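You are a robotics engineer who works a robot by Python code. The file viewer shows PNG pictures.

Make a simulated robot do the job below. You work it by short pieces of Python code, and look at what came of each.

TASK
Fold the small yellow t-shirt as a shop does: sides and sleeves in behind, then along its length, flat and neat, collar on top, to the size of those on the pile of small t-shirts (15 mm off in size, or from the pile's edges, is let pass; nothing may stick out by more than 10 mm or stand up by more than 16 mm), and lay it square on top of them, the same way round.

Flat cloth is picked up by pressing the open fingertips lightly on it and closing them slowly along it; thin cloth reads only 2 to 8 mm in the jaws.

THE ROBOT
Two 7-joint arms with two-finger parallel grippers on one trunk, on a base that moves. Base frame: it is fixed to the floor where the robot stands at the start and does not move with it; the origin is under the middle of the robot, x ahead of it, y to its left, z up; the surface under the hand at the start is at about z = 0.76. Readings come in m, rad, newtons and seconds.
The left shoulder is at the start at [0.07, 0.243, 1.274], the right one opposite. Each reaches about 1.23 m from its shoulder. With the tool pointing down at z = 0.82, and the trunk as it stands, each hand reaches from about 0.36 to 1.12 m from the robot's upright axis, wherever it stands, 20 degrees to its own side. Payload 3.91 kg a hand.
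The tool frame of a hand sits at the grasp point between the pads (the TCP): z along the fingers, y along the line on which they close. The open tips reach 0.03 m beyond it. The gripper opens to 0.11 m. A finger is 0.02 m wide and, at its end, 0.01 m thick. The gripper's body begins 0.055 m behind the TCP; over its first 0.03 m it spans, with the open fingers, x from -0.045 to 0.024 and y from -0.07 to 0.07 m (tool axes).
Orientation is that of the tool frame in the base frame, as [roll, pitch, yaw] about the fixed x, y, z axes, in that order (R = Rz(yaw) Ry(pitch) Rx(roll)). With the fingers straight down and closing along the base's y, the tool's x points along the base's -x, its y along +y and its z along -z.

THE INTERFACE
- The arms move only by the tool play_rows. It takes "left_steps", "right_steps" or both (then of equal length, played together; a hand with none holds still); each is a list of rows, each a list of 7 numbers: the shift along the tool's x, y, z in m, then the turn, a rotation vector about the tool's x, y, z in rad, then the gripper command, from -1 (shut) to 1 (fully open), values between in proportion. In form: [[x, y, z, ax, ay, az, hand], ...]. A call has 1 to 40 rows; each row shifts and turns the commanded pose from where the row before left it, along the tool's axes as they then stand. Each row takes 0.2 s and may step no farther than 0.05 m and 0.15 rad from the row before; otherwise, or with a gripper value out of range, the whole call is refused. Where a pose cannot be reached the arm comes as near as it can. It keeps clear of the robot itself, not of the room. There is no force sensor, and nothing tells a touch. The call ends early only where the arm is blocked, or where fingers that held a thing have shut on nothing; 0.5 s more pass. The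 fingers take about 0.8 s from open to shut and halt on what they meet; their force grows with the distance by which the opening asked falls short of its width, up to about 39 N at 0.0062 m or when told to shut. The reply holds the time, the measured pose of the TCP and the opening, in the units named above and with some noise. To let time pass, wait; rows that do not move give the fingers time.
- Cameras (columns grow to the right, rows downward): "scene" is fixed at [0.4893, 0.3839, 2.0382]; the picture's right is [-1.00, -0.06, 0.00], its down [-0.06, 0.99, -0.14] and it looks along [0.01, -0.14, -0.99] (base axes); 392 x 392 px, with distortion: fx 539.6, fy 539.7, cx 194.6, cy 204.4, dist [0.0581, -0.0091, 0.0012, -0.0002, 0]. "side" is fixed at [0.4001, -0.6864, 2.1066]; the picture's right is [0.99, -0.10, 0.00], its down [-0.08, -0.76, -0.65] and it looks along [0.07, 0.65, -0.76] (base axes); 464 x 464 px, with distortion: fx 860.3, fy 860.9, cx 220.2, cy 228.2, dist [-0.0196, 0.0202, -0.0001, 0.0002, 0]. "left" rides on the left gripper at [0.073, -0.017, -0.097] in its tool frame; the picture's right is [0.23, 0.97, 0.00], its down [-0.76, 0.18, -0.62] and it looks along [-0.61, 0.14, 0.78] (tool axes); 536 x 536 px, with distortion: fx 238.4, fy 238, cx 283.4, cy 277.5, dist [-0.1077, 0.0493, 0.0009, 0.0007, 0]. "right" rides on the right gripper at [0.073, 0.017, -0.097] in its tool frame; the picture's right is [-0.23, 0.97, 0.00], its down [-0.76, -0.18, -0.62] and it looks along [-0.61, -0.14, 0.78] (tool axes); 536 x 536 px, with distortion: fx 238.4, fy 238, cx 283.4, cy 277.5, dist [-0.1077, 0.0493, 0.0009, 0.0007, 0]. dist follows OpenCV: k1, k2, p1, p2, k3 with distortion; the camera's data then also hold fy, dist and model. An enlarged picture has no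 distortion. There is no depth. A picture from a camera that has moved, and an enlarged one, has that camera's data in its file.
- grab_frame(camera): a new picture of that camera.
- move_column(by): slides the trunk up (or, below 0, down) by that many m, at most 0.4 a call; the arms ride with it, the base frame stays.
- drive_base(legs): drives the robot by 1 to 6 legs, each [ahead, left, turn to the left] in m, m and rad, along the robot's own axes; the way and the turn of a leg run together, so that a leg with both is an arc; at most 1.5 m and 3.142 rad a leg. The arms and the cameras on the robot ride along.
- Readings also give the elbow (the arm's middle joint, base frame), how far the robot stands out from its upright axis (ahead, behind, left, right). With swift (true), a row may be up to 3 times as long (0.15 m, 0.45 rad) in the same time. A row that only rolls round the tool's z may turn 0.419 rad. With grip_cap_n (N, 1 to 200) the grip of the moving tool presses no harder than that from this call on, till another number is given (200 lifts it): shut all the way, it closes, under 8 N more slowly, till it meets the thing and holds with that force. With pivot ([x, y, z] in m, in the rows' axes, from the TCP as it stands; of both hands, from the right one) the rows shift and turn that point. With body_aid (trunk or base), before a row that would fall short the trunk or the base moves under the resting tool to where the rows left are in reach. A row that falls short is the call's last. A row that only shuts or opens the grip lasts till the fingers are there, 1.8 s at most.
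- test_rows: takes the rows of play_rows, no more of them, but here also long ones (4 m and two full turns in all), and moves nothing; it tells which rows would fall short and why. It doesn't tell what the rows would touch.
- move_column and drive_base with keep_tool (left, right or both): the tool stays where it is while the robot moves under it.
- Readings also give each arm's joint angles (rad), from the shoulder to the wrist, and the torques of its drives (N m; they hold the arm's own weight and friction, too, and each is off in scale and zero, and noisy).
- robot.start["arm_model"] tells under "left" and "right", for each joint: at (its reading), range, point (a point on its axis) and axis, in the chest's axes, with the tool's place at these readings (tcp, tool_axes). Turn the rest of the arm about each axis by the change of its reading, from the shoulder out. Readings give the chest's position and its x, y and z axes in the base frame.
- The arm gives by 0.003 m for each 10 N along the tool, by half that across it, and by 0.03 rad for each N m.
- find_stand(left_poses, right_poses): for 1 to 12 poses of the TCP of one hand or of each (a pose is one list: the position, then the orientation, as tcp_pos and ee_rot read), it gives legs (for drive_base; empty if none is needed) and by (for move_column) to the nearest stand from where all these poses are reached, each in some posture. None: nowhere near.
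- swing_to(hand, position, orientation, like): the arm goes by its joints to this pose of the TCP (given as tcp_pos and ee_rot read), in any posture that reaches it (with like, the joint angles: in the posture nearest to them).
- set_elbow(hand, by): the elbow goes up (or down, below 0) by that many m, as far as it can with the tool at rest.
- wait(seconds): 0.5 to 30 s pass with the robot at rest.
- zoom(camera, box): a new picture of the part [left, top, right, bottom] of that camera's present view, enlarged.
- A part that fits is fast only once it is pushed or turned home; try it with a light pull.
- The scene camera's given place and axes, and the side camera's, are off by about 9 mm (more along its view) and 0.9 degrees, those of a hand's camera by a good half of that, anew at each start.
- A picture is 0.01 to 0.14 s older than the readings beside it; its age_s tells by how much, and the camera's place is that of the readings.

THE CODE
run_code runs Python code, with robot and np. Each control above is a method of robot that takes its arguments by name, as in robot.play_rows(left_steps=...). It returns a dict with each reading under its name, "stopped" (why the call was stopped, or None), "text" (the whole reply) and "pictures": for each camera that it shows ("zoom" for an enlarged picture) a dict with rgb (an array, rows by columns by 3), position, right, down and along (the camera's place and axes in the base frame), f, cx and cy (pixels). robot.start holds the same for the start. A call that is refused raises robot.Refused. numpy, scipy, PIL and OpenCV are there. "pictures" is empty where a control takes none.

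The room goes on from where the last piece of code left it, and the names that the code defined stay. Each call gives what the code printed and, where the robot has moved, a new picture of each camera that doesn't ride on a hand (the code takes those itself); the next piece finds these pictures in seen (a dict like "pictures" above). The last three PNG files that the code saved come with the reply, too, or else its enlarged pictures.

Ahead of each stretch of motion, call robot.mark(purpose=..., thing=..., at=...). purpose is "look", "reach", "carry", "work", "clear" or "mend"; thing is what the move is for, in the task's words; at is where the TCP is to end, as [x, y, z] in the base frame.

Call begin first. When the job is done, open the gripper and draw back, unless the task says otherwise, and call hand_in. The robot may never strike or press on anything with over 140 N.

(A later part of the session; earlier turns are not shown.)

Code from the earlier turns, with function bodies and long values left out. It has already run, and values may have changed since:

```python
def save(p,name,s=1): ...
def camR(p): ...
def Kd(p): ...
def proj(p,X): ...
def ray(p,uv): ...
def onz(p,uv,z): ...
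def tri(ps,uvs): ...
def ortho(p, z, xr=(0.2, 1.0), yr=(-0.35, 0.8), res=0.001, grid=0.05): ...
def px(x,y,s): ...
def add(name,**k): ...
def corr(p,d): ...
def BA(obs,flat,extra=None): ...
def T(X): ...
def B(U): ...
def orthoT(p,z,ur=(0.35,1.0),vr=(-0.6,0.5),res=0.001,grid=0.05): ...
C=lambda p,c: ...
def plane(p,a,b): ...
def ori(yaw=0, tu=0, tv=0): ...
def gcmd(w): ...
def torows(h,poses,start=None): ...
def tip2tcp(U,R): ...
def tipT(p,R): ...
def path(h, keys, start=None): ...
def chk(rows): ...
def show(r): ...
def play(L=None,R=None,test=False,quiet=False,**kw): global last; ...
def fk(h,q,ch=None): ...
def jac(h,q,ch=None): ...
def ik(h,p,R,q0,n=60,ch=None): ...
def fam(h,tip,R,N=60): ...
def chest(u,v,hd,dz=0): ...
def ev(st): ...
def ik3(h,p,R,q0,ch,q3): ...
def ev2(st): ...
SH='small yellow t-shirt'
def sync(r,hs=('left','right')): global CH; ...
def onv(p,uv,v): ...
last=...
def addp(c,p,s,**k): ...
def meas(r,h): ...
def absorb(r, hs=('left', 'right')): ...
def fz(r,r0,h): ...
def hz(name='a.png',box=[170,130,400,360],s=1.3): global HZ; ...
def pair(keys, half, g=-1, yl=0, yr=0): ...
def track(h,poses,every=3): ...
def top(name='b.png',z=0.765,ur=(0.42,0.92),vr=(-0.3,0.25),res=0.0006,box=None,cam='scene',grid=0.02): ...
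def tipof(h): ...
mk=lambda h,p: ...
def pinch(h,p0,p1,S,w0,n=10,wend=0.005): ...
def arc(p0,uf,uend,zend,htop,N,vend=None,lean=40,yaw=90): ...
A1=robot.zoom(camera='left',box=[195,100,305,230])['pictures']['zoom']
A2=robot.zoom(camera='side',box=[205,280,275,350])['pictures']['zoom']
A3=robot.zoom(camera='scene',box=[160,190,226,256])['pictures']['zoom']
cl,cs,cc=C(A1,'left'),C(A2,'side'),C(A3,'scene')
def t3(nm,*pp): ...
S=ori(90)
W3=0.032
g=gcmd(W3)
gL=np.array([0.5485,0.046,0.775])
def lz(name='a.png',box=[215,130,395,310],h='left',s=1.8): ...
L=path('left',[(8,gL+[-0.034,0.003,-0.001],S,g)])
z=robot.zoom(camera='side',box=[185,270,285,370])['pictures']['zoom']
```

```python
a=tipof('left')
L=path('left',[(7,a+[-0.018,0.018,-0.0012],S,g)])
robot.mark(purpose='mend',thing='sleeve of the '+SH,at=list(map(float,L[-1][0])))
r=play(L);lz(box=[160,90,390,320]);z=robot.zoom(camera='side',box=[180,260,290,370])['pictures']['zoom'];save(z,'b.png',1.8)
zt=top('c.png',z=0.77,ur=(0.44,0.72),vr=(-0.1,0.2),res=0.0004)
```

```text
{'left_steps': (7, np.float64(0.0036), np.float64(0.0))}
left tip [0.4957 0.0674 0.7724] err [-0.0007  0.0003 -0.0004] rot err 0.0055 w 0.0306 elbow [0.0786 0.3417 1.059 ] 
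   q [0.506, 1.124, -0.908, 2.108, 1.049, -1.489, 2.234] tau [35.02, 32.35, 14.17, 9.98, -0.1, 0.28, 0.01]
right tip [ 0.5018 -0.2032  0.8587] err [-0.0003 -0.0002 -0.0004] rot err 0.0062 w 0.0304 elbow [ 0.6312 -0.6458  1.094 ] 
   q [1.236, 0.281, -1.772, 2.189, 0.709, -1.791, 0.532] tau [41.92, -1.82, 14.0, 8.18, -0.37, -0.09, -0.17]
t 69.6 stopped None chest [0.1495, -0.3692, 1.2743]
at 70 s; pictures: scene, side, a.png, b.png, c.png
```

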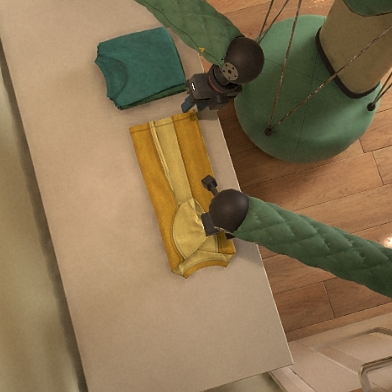

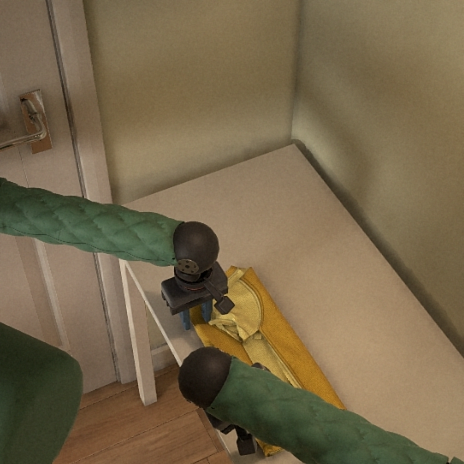

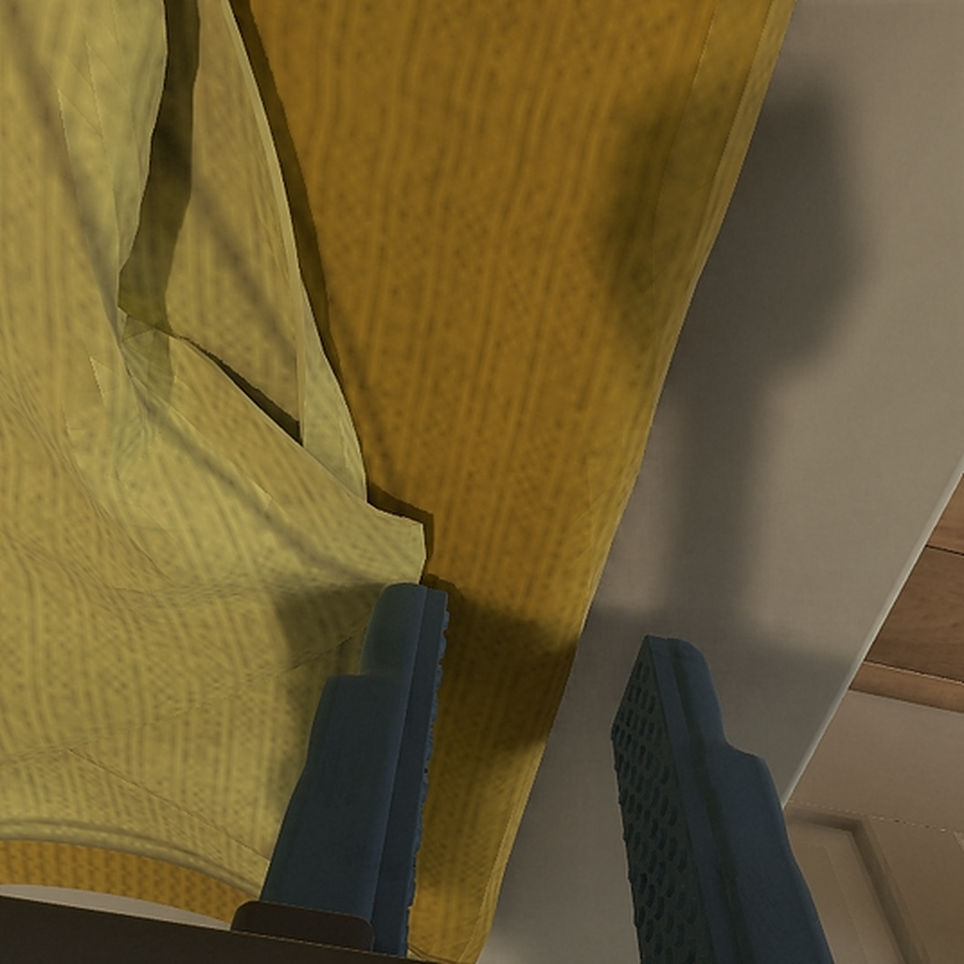

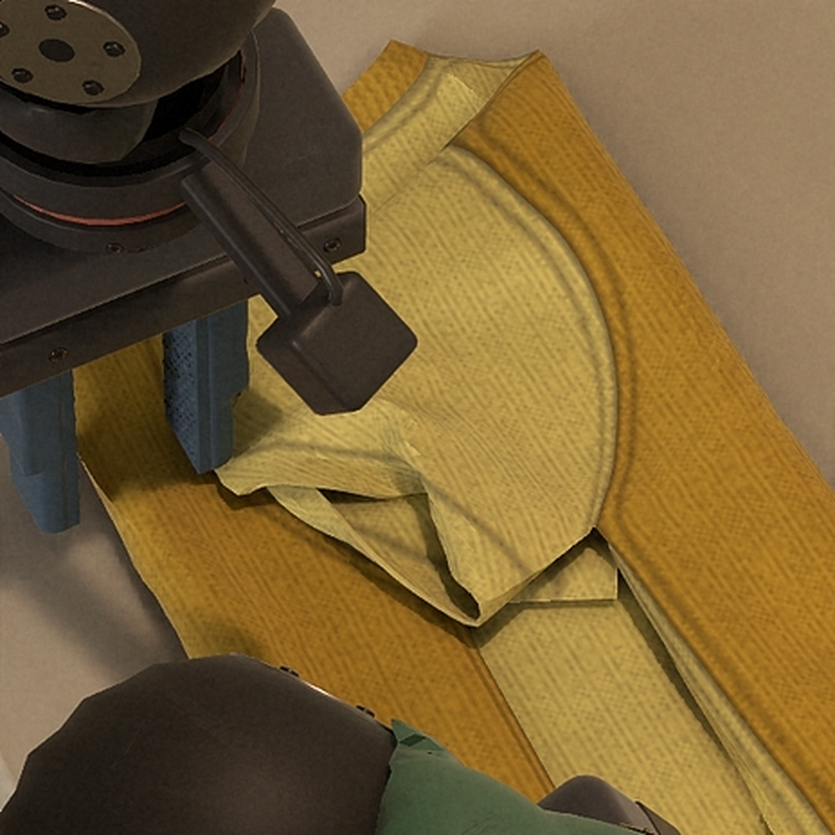

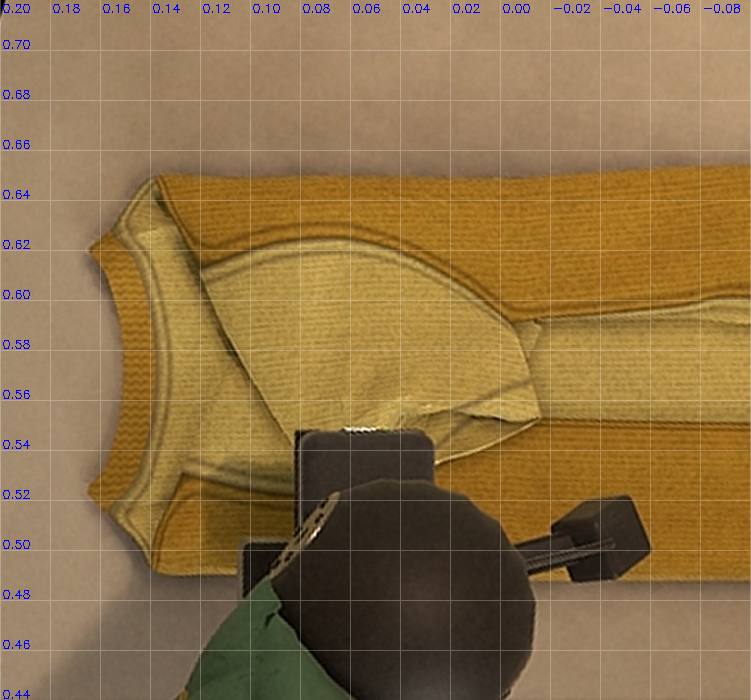

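```python
absorb(last);W4=0.05;g=gcmd(W4);a=tipof('left');b=tipof('right')
gL=np.array([0.510,-0.199,0.7635]);gR=np.array([0.634,-0.199,0.7640])
L=path('left',[(2,a+[-0.002,0,0.025],ori(88),gcmd(0.032)),(7,[0.485,-0.03,0.84],ori(50),g),(14,gL+[-0.003,0.005,0.045],ori(0),g),(17,gL+[0,0,0.022],ori(0),g)])
R=path('right',[(7,[0.61,-0.205,0.85],ori(138,-10),g),(14,gR+[0.002,0,0.045],ori(180),g),(17,gR+[0,0,0.022],ori(180),g)])
track('left',L,4);track('right',R,4)
r=play(L,R,test=True)
if not any('fall short' in k for k in r):
    robot.mark(purpose='reach',thing=SH,at=list(map(float,tip2tcp(gL,ori(0)))))
    r=play(L,R);hz(box=[130,70,430,370])
    A2=robot.zoom(camera='side',box=[175,260,295,380])['pictures']['zoom'];save(A2,'b.png',2)
    A3=robot.zoom(camera='scene',box=[150,175,255,280])['pictures']['zoom'];save(A3,'c.png',2.4)
```

```text
left 0 elbow [0.08 0.34 1.06] q [ 0.52  1.12 -0.9   2.1   1.07 -1.51  2.21] 0.0
left 4 elbow [0.1  0.34 1.06] q [ 0.6   1.1  -0.94  2.19  1.1  -1.59  1.9 ] 0.0
left 8 elbow [0.17 0.3  1.02] q [ 0.69  0.94 -1.05  2.25  1.05 -1.68  1.58] 0.0
left 12 elbow [0.25 0.24 0.98] q [ 0.77  0.75 -1.2   2.2   0.99 -1.72  1.23] 0.0
left 16 elbow [0.26 0.23 0.97] q [ 0.76  0.72 -1.25  2.16  0.95 -1.68  1.11] 0.0
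right 0 elbow [ 0.63 -0.66  1.11] q [ 1.27  0.32 -1.77  2.14  0.77 -1.68  0.37] 0.0
right 4 elbow [ 0.64 -0.69  1.17] q [ 1.37  0.37 -1.79  2.    1.02 -1.44 -0.26] 0.0
right 8 elbow [ 0.65 -0.69  1.19] q [ 1.42  0.37 -1.82  1.89  1.2  -1.34 -0.83] 0.0
right 12 elbow [ 0.65 -0.68  1.19] q [ 1.41  0.35 -1.85  1.8   1.32 -1.28 -1.34] 0.0
right 16 elbow [ 0.65 -0.67  1.17] q [ 1.39  0.34 -1.87  1.76  1.33 -1.25 -1.47] 0.0
{'left_steps': (17, np.float64(0.0308), np.float64(0.133)), 'right_steps': (17, np.float64(0.0221), np.float64(0.127))}
every row is in reach
{'left_steps': (17, np.float64(0.0308), np.float64(0.133)), 'right_steps': (17, np.float64(0.0221), np.float64(0.127))}
left tip [ 0.5093 -0.1986  0.7856] err [-0.0008  0.0005  0.0001] rot err 0.003 w 0.0497 elbow [0.2579 0.235  0.975 ] 
   q [0.759, 0.735, -1.246, 2.19, 0.941, -1.684, 1.126] tau [44.49, 13.58, 12.79, 12.24, -0.07, 0.33, 0.0]
right tip [ 0.6341 -0.1998  0.7859] err [ 0.0002 -0.0008 -0.0001] rot err 0.0051 w 0.05 elbow [ 0.6506 -0.6774  1.171 ] 
   q [1.391, 0.346, -1.866, 1.787, 1.312, -1.262, -1.438] tau [50.91, 0.16, 14.75, 5.07, 0.09, 0.35, 0.0]
t 73.5 stopped None chest [0.1524, -0.3703, 1.274]
at 74 s; pictures: scene, side, a.png, b.png, c.png
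```

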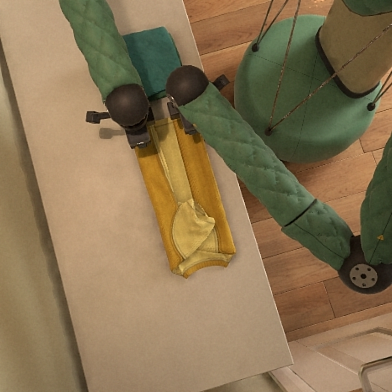

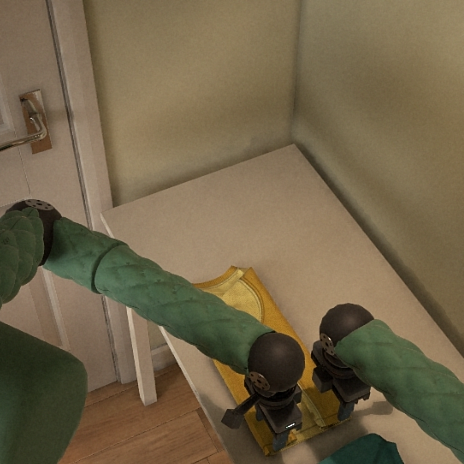

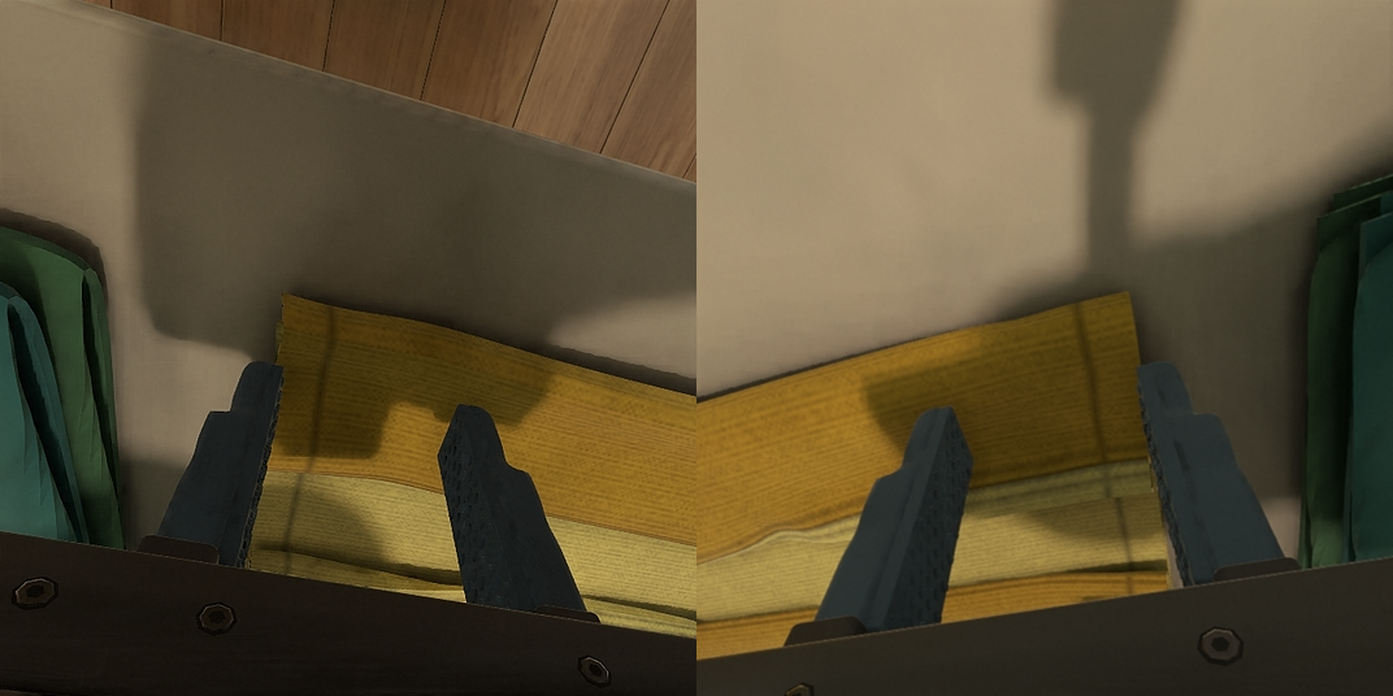

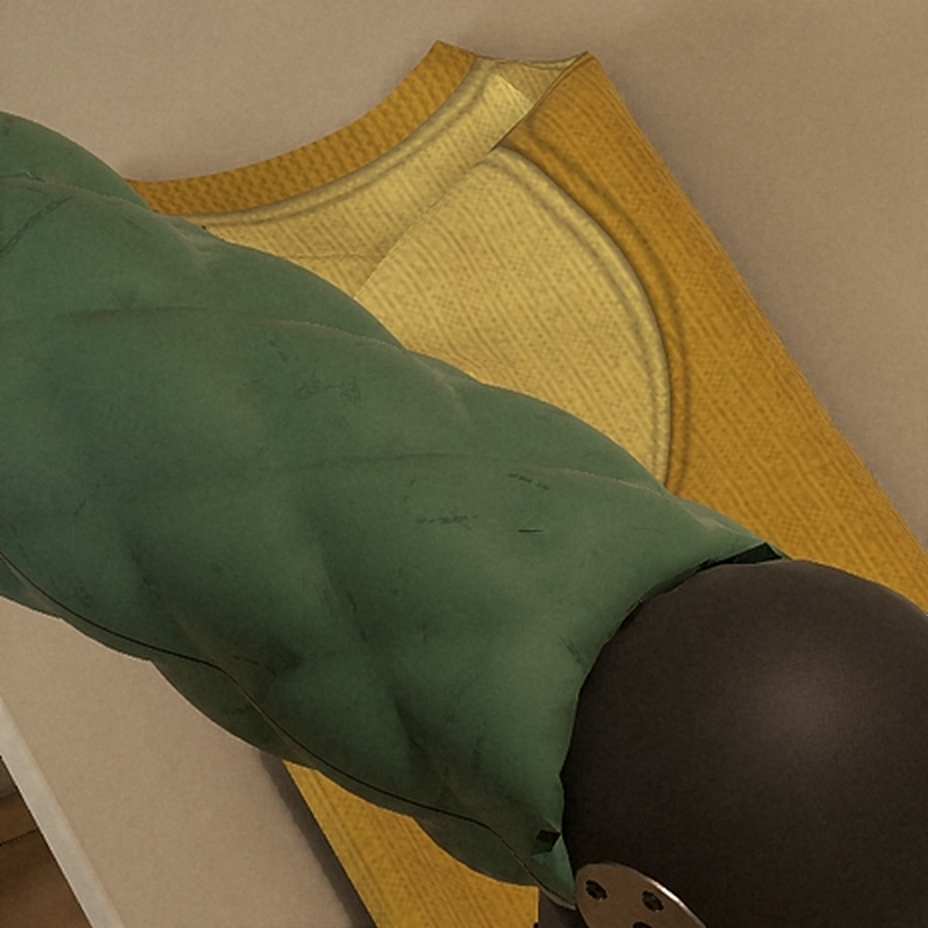

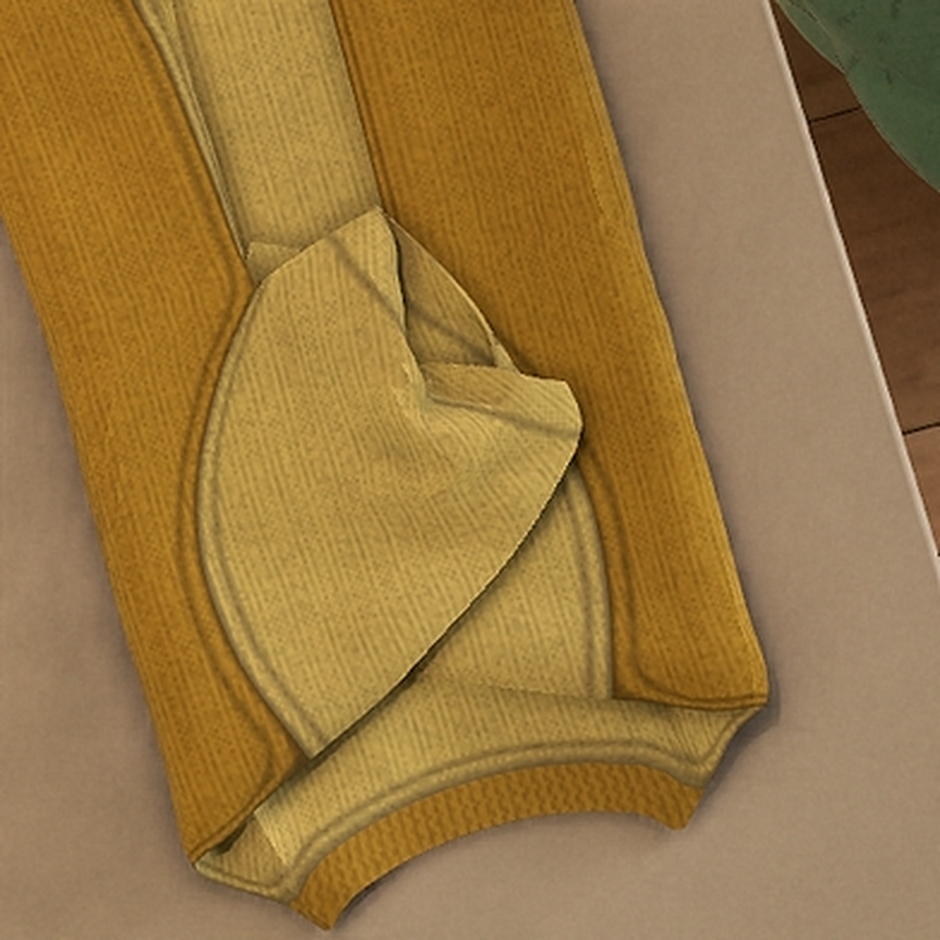

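```python
gL=np.array([0.5105,-0.1985,0.7632]);gR=np.array([0.634,-0.1975,0.7640])
robot.mark(purpose='reach',thing=SH,at=list(map(float,tip2tcp(gL,ori(0)))))
r=play(path('left',[(2,gL+[0,0,0.006],ori(0),g),(4,gL,ori(0),g)]),path('right',[(2,gR+[0,0,0.006],ori(180),g),(4,gR,ori(180),g)]))
hz('b.png',box=[170,130,400,360])
dz={h:meas(r,h)[0][2]-tipof(h)[2] for h in('left','right')};print(dz)
if min(dz.values())>0.0008:
    gL1=gL+[0,0.004,min(0,dz['left']-0.002)];gR1=gR+[0,0.004,min(0,dz['right']-0.002)]
    robot.mark(purpose='work',thing=SH,at=list(map(float,tip2tcp(gL1,ori(0)))))
    r=play(pinch('left',gL,gL1,ori(0),W4,n=12,wend=0.009),pinch('right',gR,gR1,ori(180),W4,n=12,wend=0.009));hz(box=[200,140,380,320])
```

```text
{'left_steps': (4, np.float64(0.0097), np.float64(0.0)), 'right_steps': (4, np.float64(0.0096), np.float64(0.0))}
left tip [ 0.5101 -0.1982  0.765 ] err [-0.0005  0.0004  0.0018] rot err 0.0044 w 0.0497 elbow [0.2531 0.2335 0.968 ] 
   q [0.74, 0.733, -1.258, 2.164, 0.913, -1.655, 1.11] tau [43.16, 14.38, 11.47, 10.99, -0.04, 0.22, -0.05]
right tip [ 0.6345 -0.1979  0.7652] err [ 0.0006 -0.0004  0.0012] rot err 0.0037 w 0.05 elbow [ 0.6482 -0.6722  1.158 ] 
   q [1.367, 0.335, -1.874, 1.759, 1.293, -1.248, -1.445] tau [48.95, -1.41, 12.72, 3.39, -0.33, 0.63, -0.08]
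t 74.8 stopped None chest [0.1519, -0.3708, 1.2742]
{'left': np.float64(0.001800253606781932), 'right': np.float64(0.0012000624889415556)}
{'left_steps': (13, np.float64(0.0003), np.float64(0.0)), 'right_steps': (13, np.float64(0.0003), np.float64(0.0))}
left tip [ 0.5102 -0.195   0.7653] err [-0.0003 -0.0004  0.0023] rot err 0.0056 w 0.0065 elbow [0.2507 0.2355 0.969 ] 
   q [0.738, 0.738, -1.253, 2.164, 0.916, -1.653, 1.101] tau [42.6, 13.98, 11.83, 11.13, 0.08, 0.21, 0.02]
right tip [ 0.6342 -0.1936  0.7656] err [ 0.0002 -0.0001  0.0024] rot err 0.0004 w 0.0068 elbow [ 0.6486 -0.6681  1.157 ] 
   q [1.365, 0.328, -1.873, 1.754, 1.29, -1.251, -1.445] tau [45.7, 0.74, 13.15, 4.26, 0.05, 0.16, -0.04]
t 84.0 stopped None chest [0.1515, -0.3708, 1.2741]
at 84 s; pictures: scene, side, b.png, a.png
```

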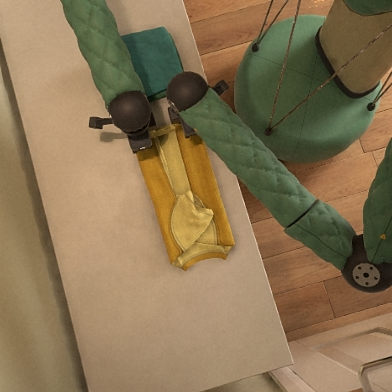

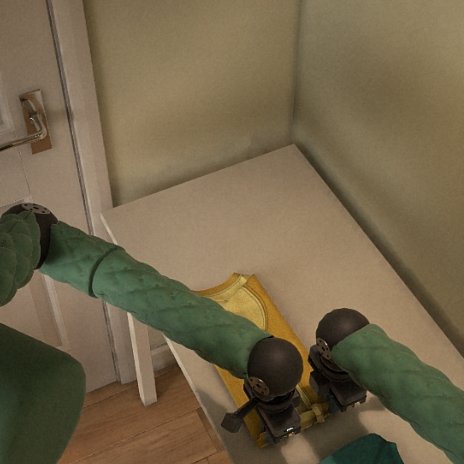

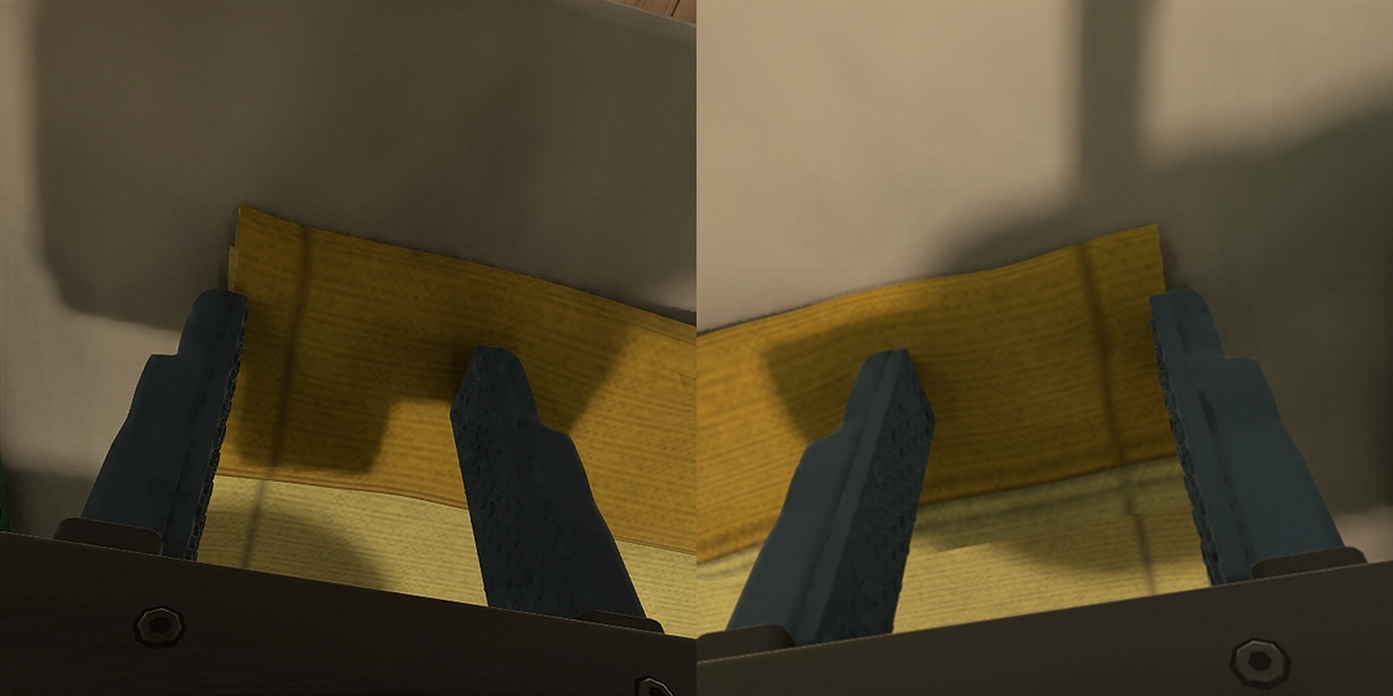

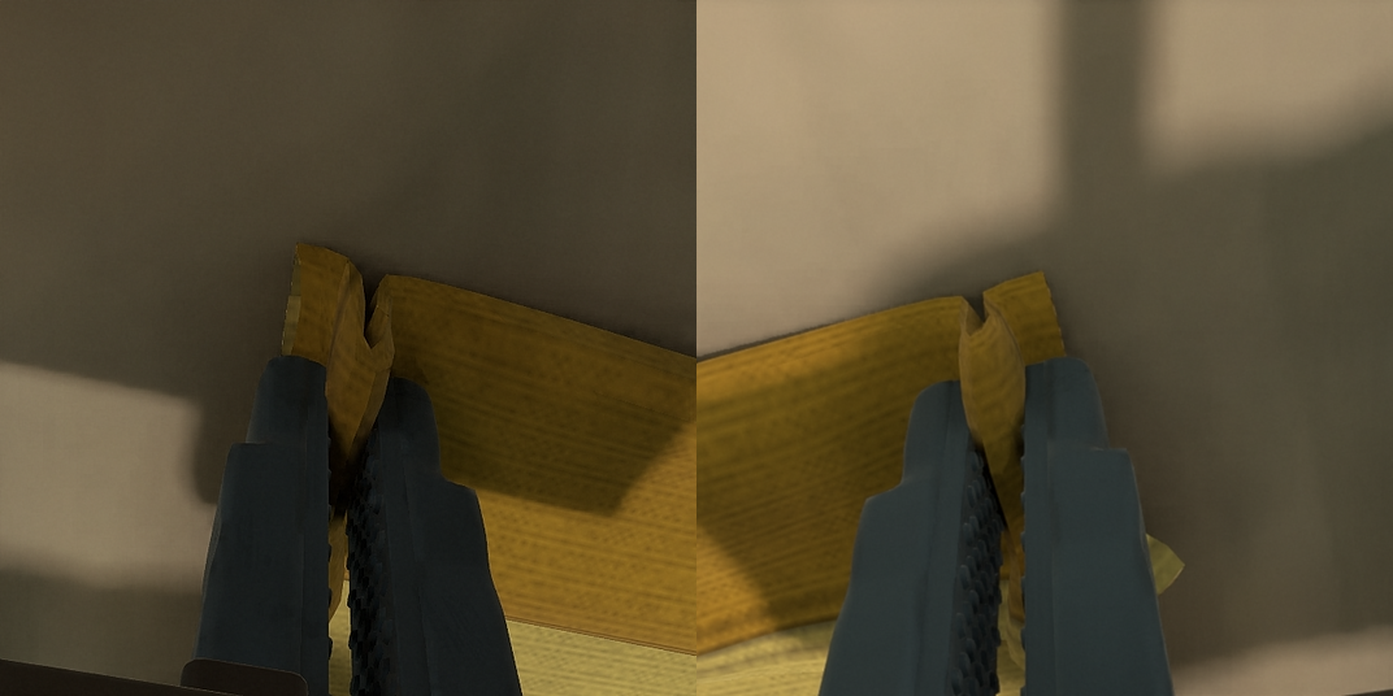

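```python
a=tipof('left');b=tipof('right')
mk=lambda h,p,y:path(h,[(2,p+[0,-0.003,0.02],ori(y),-1),(8,[p[0],-0.228,0.855],ori(y),-1),(14,[p[0],-0.262,0.905],ori(y),-1)])
L,R=mk('left',a,0),mk('right',b,180)
r=play(L,R,test=True)
if not any('fall short' in k for k in r):
    robot.mark(purpose='work',thing=SH,at=list(map(float,L[-1][0])))
    r=play(L,R);hz(box=[100,0,500,400]);zt=top(z=0.765,ur=(0.44,0.72),vr=(-0.27,0.1),res=0.0004)
    A2=robot.zoom(camera='side',box=[180,270,374,464])['pictures']['zoom'];save(A2,'c.png',2)
```

```text
{'left_steps': (14, np.float64(0.014), np.float64(0.0)), 'right_steps': (14, np.float64(0.0141), np.float64(0.0))}
every row is in reach
{'left_steps': (14, np.float64(0.014), np.float64(0.0)), 'right_steps': (14, np.float64(0.0141), np.float64(0.0))}
left tip [ 0.5099 -0.2619  0.9053] err [-0.0006  0.0002  0.0003] rot err 0.0044 w 0.0065 elbow [0.3594 0.2097 1.046 ] 
   q [1.028, 0.634, -1.328, 2.274, 1.168, -1.768, 1.353] tau [52.44, 7.17, 14.0, 7.98, 0.03, 0.32, -0.08]
right tip [ 0.634  -0.2633  0.9038] err [ 0.     -0.0012 -0.0012] rot err 0.0026 w 0.0068 elbow [ 0.6479 -0.7519  1.243 ] 
   q [1.525, 0.49, -1.805, 1.972, 1.422, -1.354, -1.442] tau [49.46, -0.43, 15.91, 2.41, -0.11, 0.26, -0.1]
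t 90.4 stopped None chest [0.1536, -0.3715, 1.2733]
at 91 s; pictures: scene, side, a.png, b.png, c.png
```

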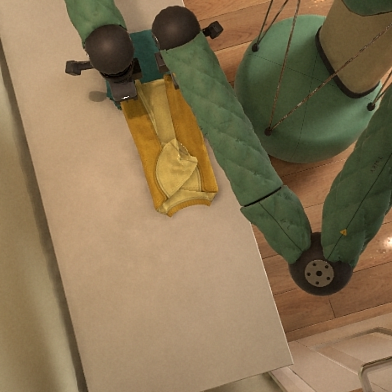

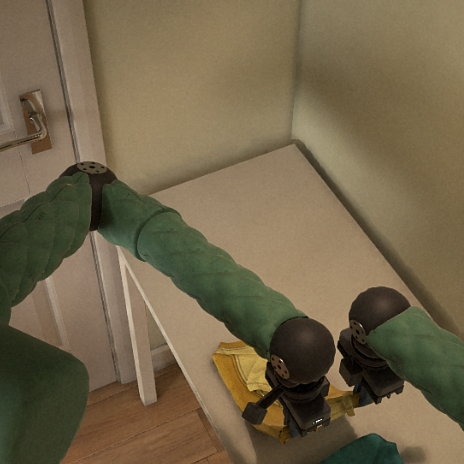

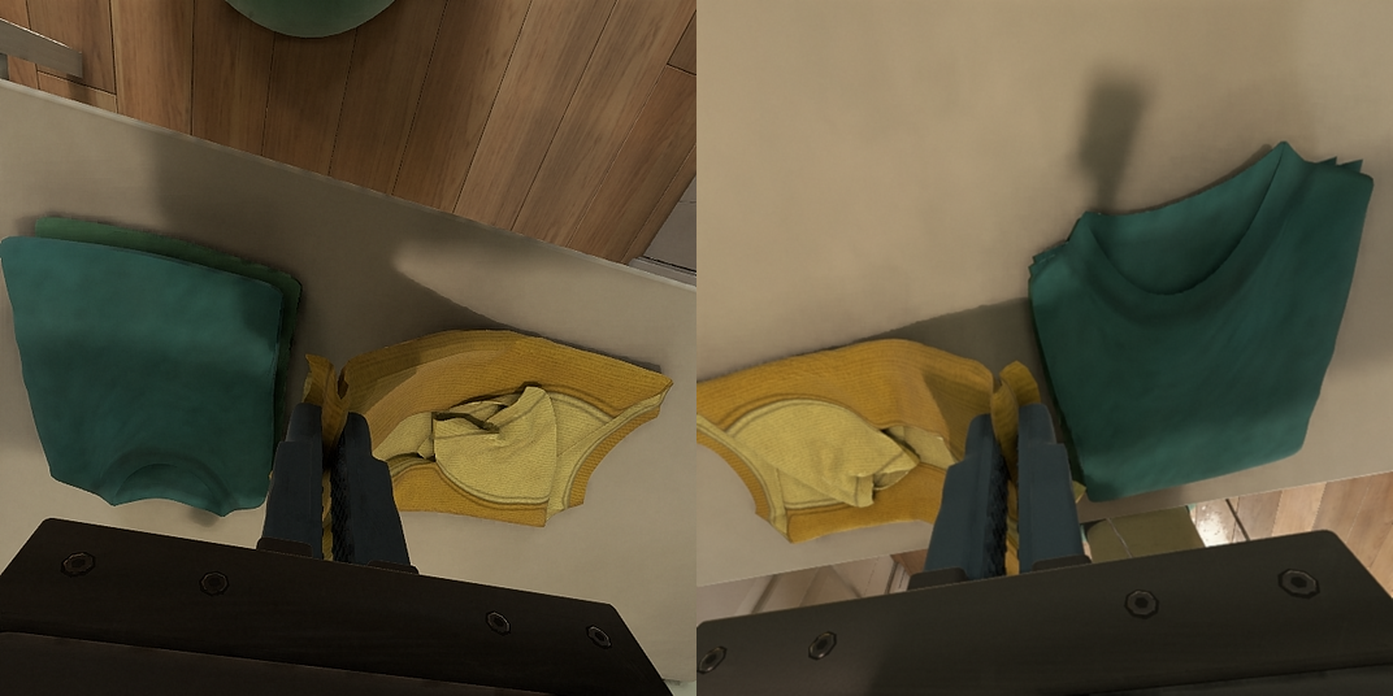

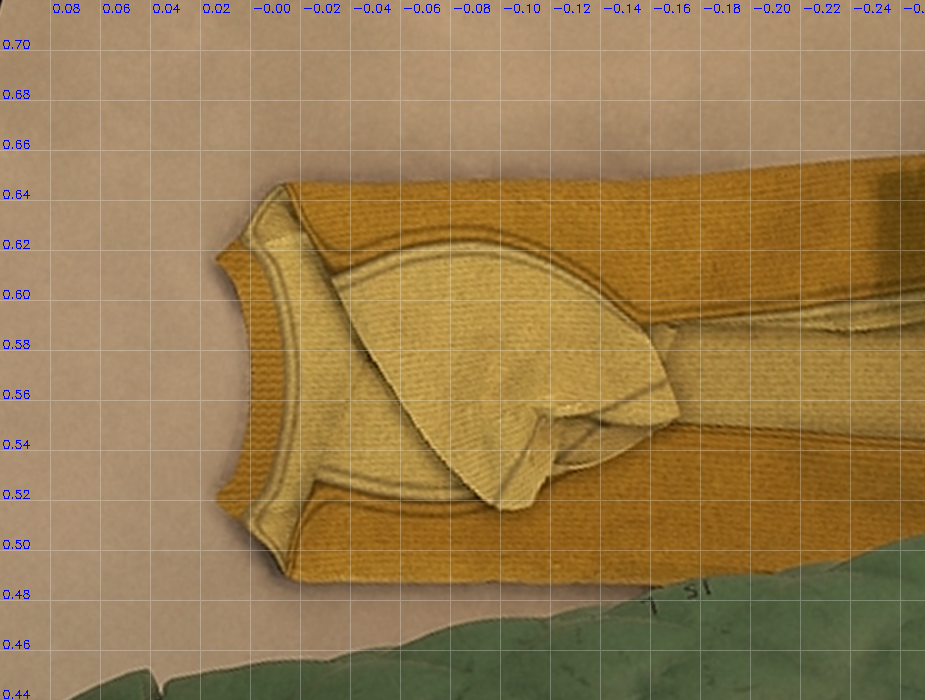

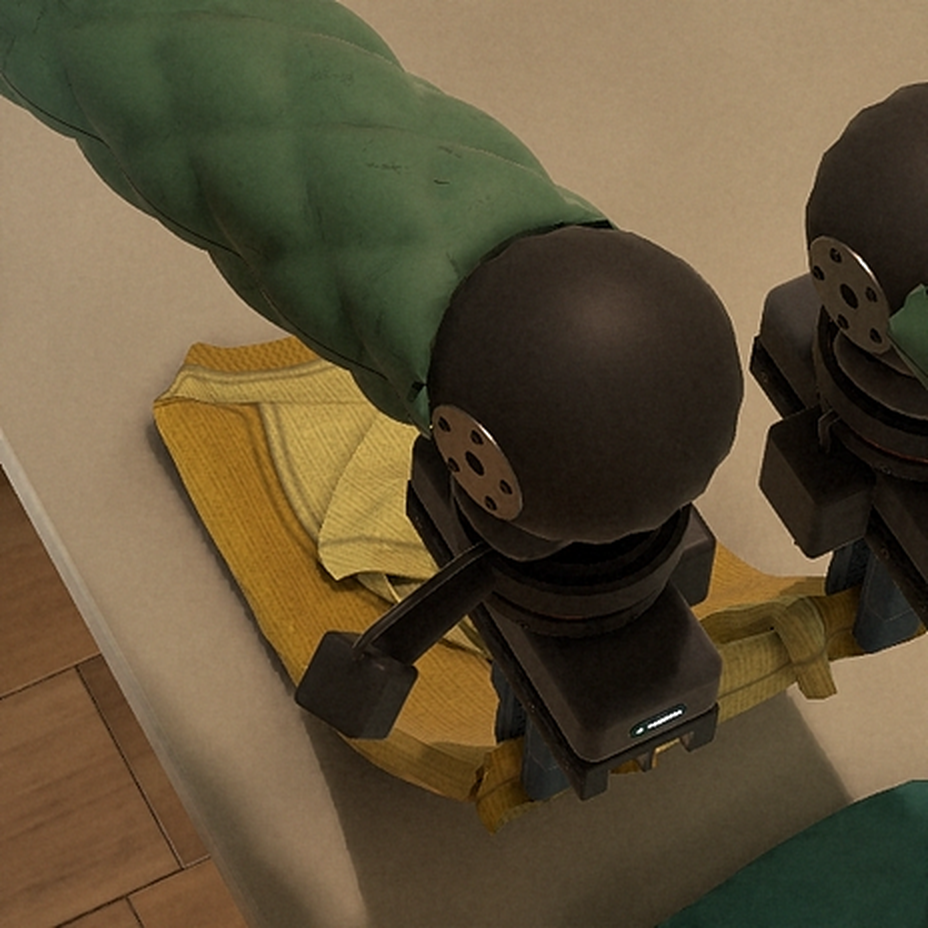

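```python
a=tipof('left');b=tipof('right')
def mk(h,p,y):
    u0=p[0];u1=p[0]-0.004
    return path(h,[(6,[u0-0.001,-0.188,0.906],ori(y,0,8),-1),(11,[u0-0.003,-0.132,0.876],ori(y,0,22),-1),(16,[u1,-0.089,0.826],ori(y,0,38),-1),(20,[u1,-0.071,0.790],ori(y,0,45),-1)])
L,R=mk('left',a,0),mk('right',b,180)
track('left',L,5);track('right',R,5)
r=play(L,R,test=True)
if not any('fall short' in k for k in r):
    robot.mark(purpose='work',thing=SH,at=list(map(float,L[-1][0])))
    r=play(L,R);hz(box=[130,60,430,360]);zt=top(z=0.77,ur=(0.44,0.72),vr=(-0.27,0.1),res=0.0004)
    A2=robot.zoom(camera='side',box=[180,270,374,464])['pictures']['zoom'];save(A2,'c.png',2)
```

```text
left 0 elbow [0.35 0.22 1.05] q [ 1.02  0.67 -1.32  2.26  1.18 -1.73  1.3 ] 0.0
left 5 elbow [0.28 0.28 1.07] q [ 0.97  0.84 -1.24  2.27  1.24 -1.59  1.15] 0.0
left 10 elbow [0.18 0.33 1.08] q [ 0.85  1.02 -1.16  2.22  1.38 -1.3   0.9 ] 0.0
left 15 elbow [0.11 0.35 1.08] q [ 0.69  1.12 -1.11  2.09  1.66 -1.04  0.53] 0.0
left 19 elbow [0.1  0.34 1.07] q [ 0.61  1.13 -1.09  1.99  1.81 -0.98  0.32] 0.0
right 0 elbow [ 0.65 -0.73  1.24] q [ 1.52  0.45 -1.81  1.92  1.44 -1.37 -1.46] 0.0
right 5 elbow [ 0.66 -0.64  1.25] q [ 1.53  0.29 -1.81  1.78  1.5  -1.47 -1.44] 0.0
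right 10 elbow [ 0.65 -0.52  1.24] q [ 1.52  0.07 -1.88  1.55  1.57 -1.64 -1.46] 0.0
right 15 elbow [ 0.61 -0.41  1.2 ] q [ 1.46 -0.16 -1.99  1.24  1.62 -1.82 -1.53] 0.0
right 19 elbow [ 0.58 -0.36  1.17] q [ 1.39 -0.26 -2.05  1.06  1.61 -1.89 -1.6 ] 0.0
{'left_steps': (20, np.float64(0.0156), np.float64(0.056)), 'right_steps': (20, np.float64(0.0156), np.float64(0.056))}
every row is in reach
{'left_steps': (20, np.float64(0.0156), np.float64(0.056)), 'right_steps': (20, np.float64(0.0156), np.float64(0.056))}
left tip [ 0.5061 -0.0705  0.7904] err [-0.0004  0.0005  0.0004] rot err 0.0052 w 0.0061 elbow [0.0917 0.3455 1.072 ] 
   q [0.599, 1.136, -1.079, 2.025, 1.791, -0.97, 0.337] tau [36.85, 30.91, 13.6, 9.75, 0.38, 0.32, -0.01]
right tip [ 0.6305 -0.0723  0.7892] err [ 0.0005 -0.0014 -0.0007] rot err 0.007 w 0.0065 elbow [ 0.588  -0.3726  1.1729] 
   q [1.405, -0.241, -2.042, 1.112, 1.611, -1.888, -1.559] tau [52.64, -4.74, 12.42, 0.62, -0.18, -0.57, -0.13]
t 95.2 stopped None chest [0.1494, -0.3664, 1.2739]
at 95 s; pictures: scene, side, a.png, b.png, c.png
```

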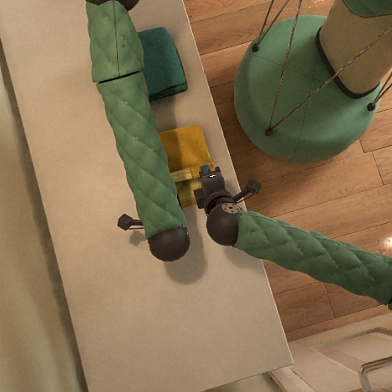

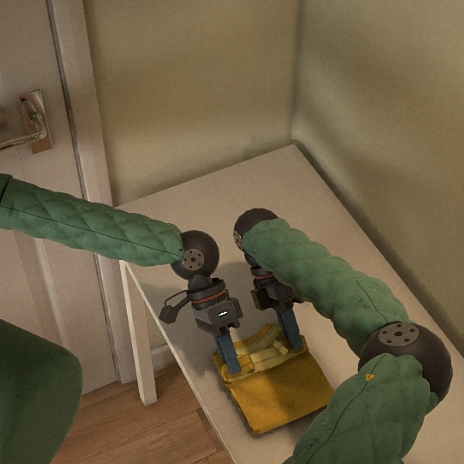

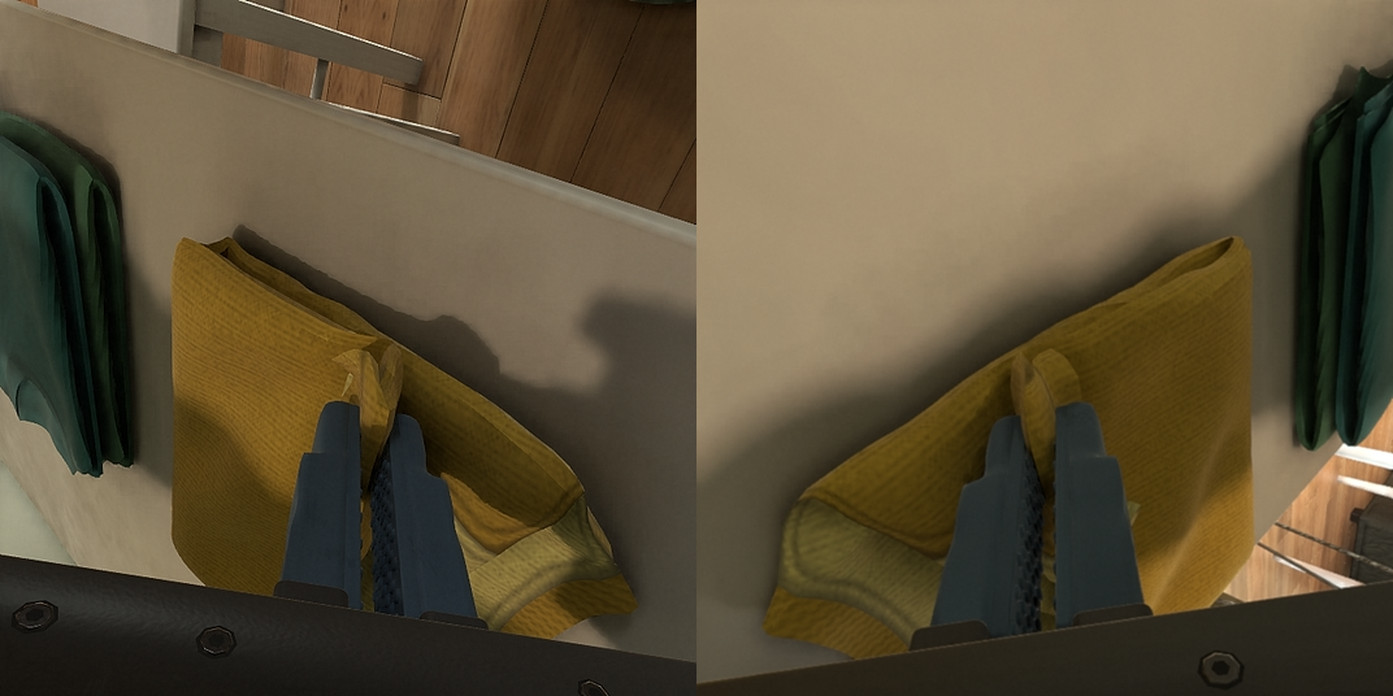

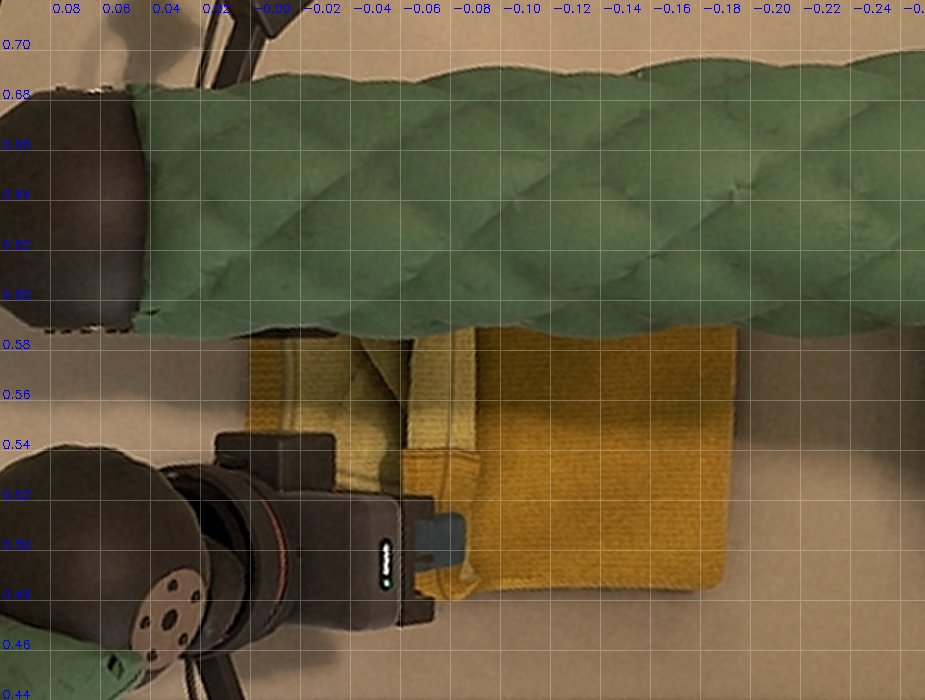

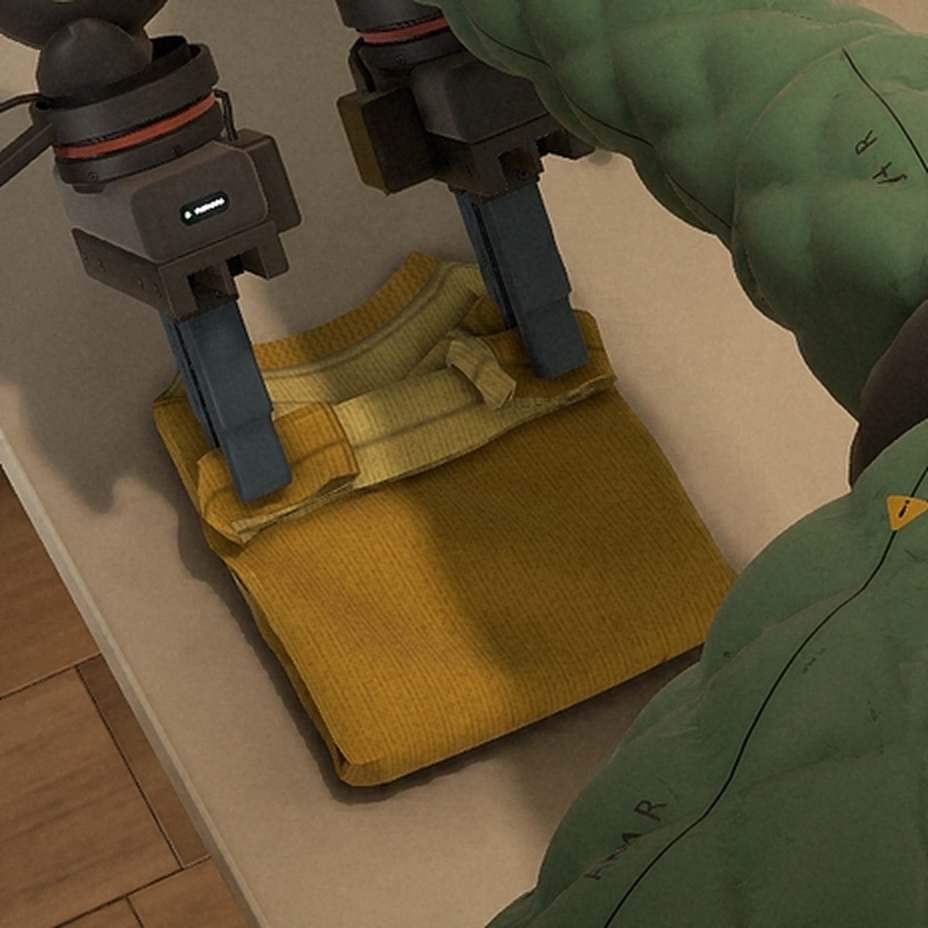

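```python
a=tipof('left');b=tipof('right');W5=0.036;g=gcmd(W5)
def mk(h,p,y):
    S=ori(y,0,45)
    return path(h,[(1,p+[0,0.003,0],S,-1),(5,p+[0,-0.003,0.008],S,g)])
L,R=mk('left',a,0),mk('right',b,180)
robot.mark(purpose='clear',thing=SH,at=list(map(float,L[-1][0])))
r=play(L,R);hz(box=[170,120,400,350])
A2=robot.zoom(camera='side',box=[195,305,335,445])['pictures']['zoom'];save(A2,'c.png',2)
```

```text
{'left_steps': (5, np.float64(0.0048), np.float64(0.0)), 'right_steps': (5, np.float64(0.0048), np.float64(0.0))}
left tip [ 0.5065 -0.0739  0.7986] err [-0.0001  0.0001  0.0006] rot err 0.004 w 0.036 elbow [0.093  0.3461 1.073 ] 
   q [0.606, 1.136, -1.073, 2.037, 1.791, -0.977, 0.353] tau [37.2, 31.83, 14.4, 9.34, 0.35, 0.36, 0.02]
right tip [ 0.6305 -0.0746  0.7974] err [ 0.0007 -0.0005 -0.0007] rot err 0.0063 w 0.0364 elbow [ 0.5902 -0.3755  1.176 ] 
   q [1.412, -0.234, -2.033, 1.122, 1.616, -1.904, -1.557] tau [51.33, -5.91, 12.58, -0.43, 0.05, -0.53, -0.17]
t 96.7 stopped None chest [0.1494, -0.3664, 1.2739]
at 97 s; pictures: scene, side, a.png, c.png
```

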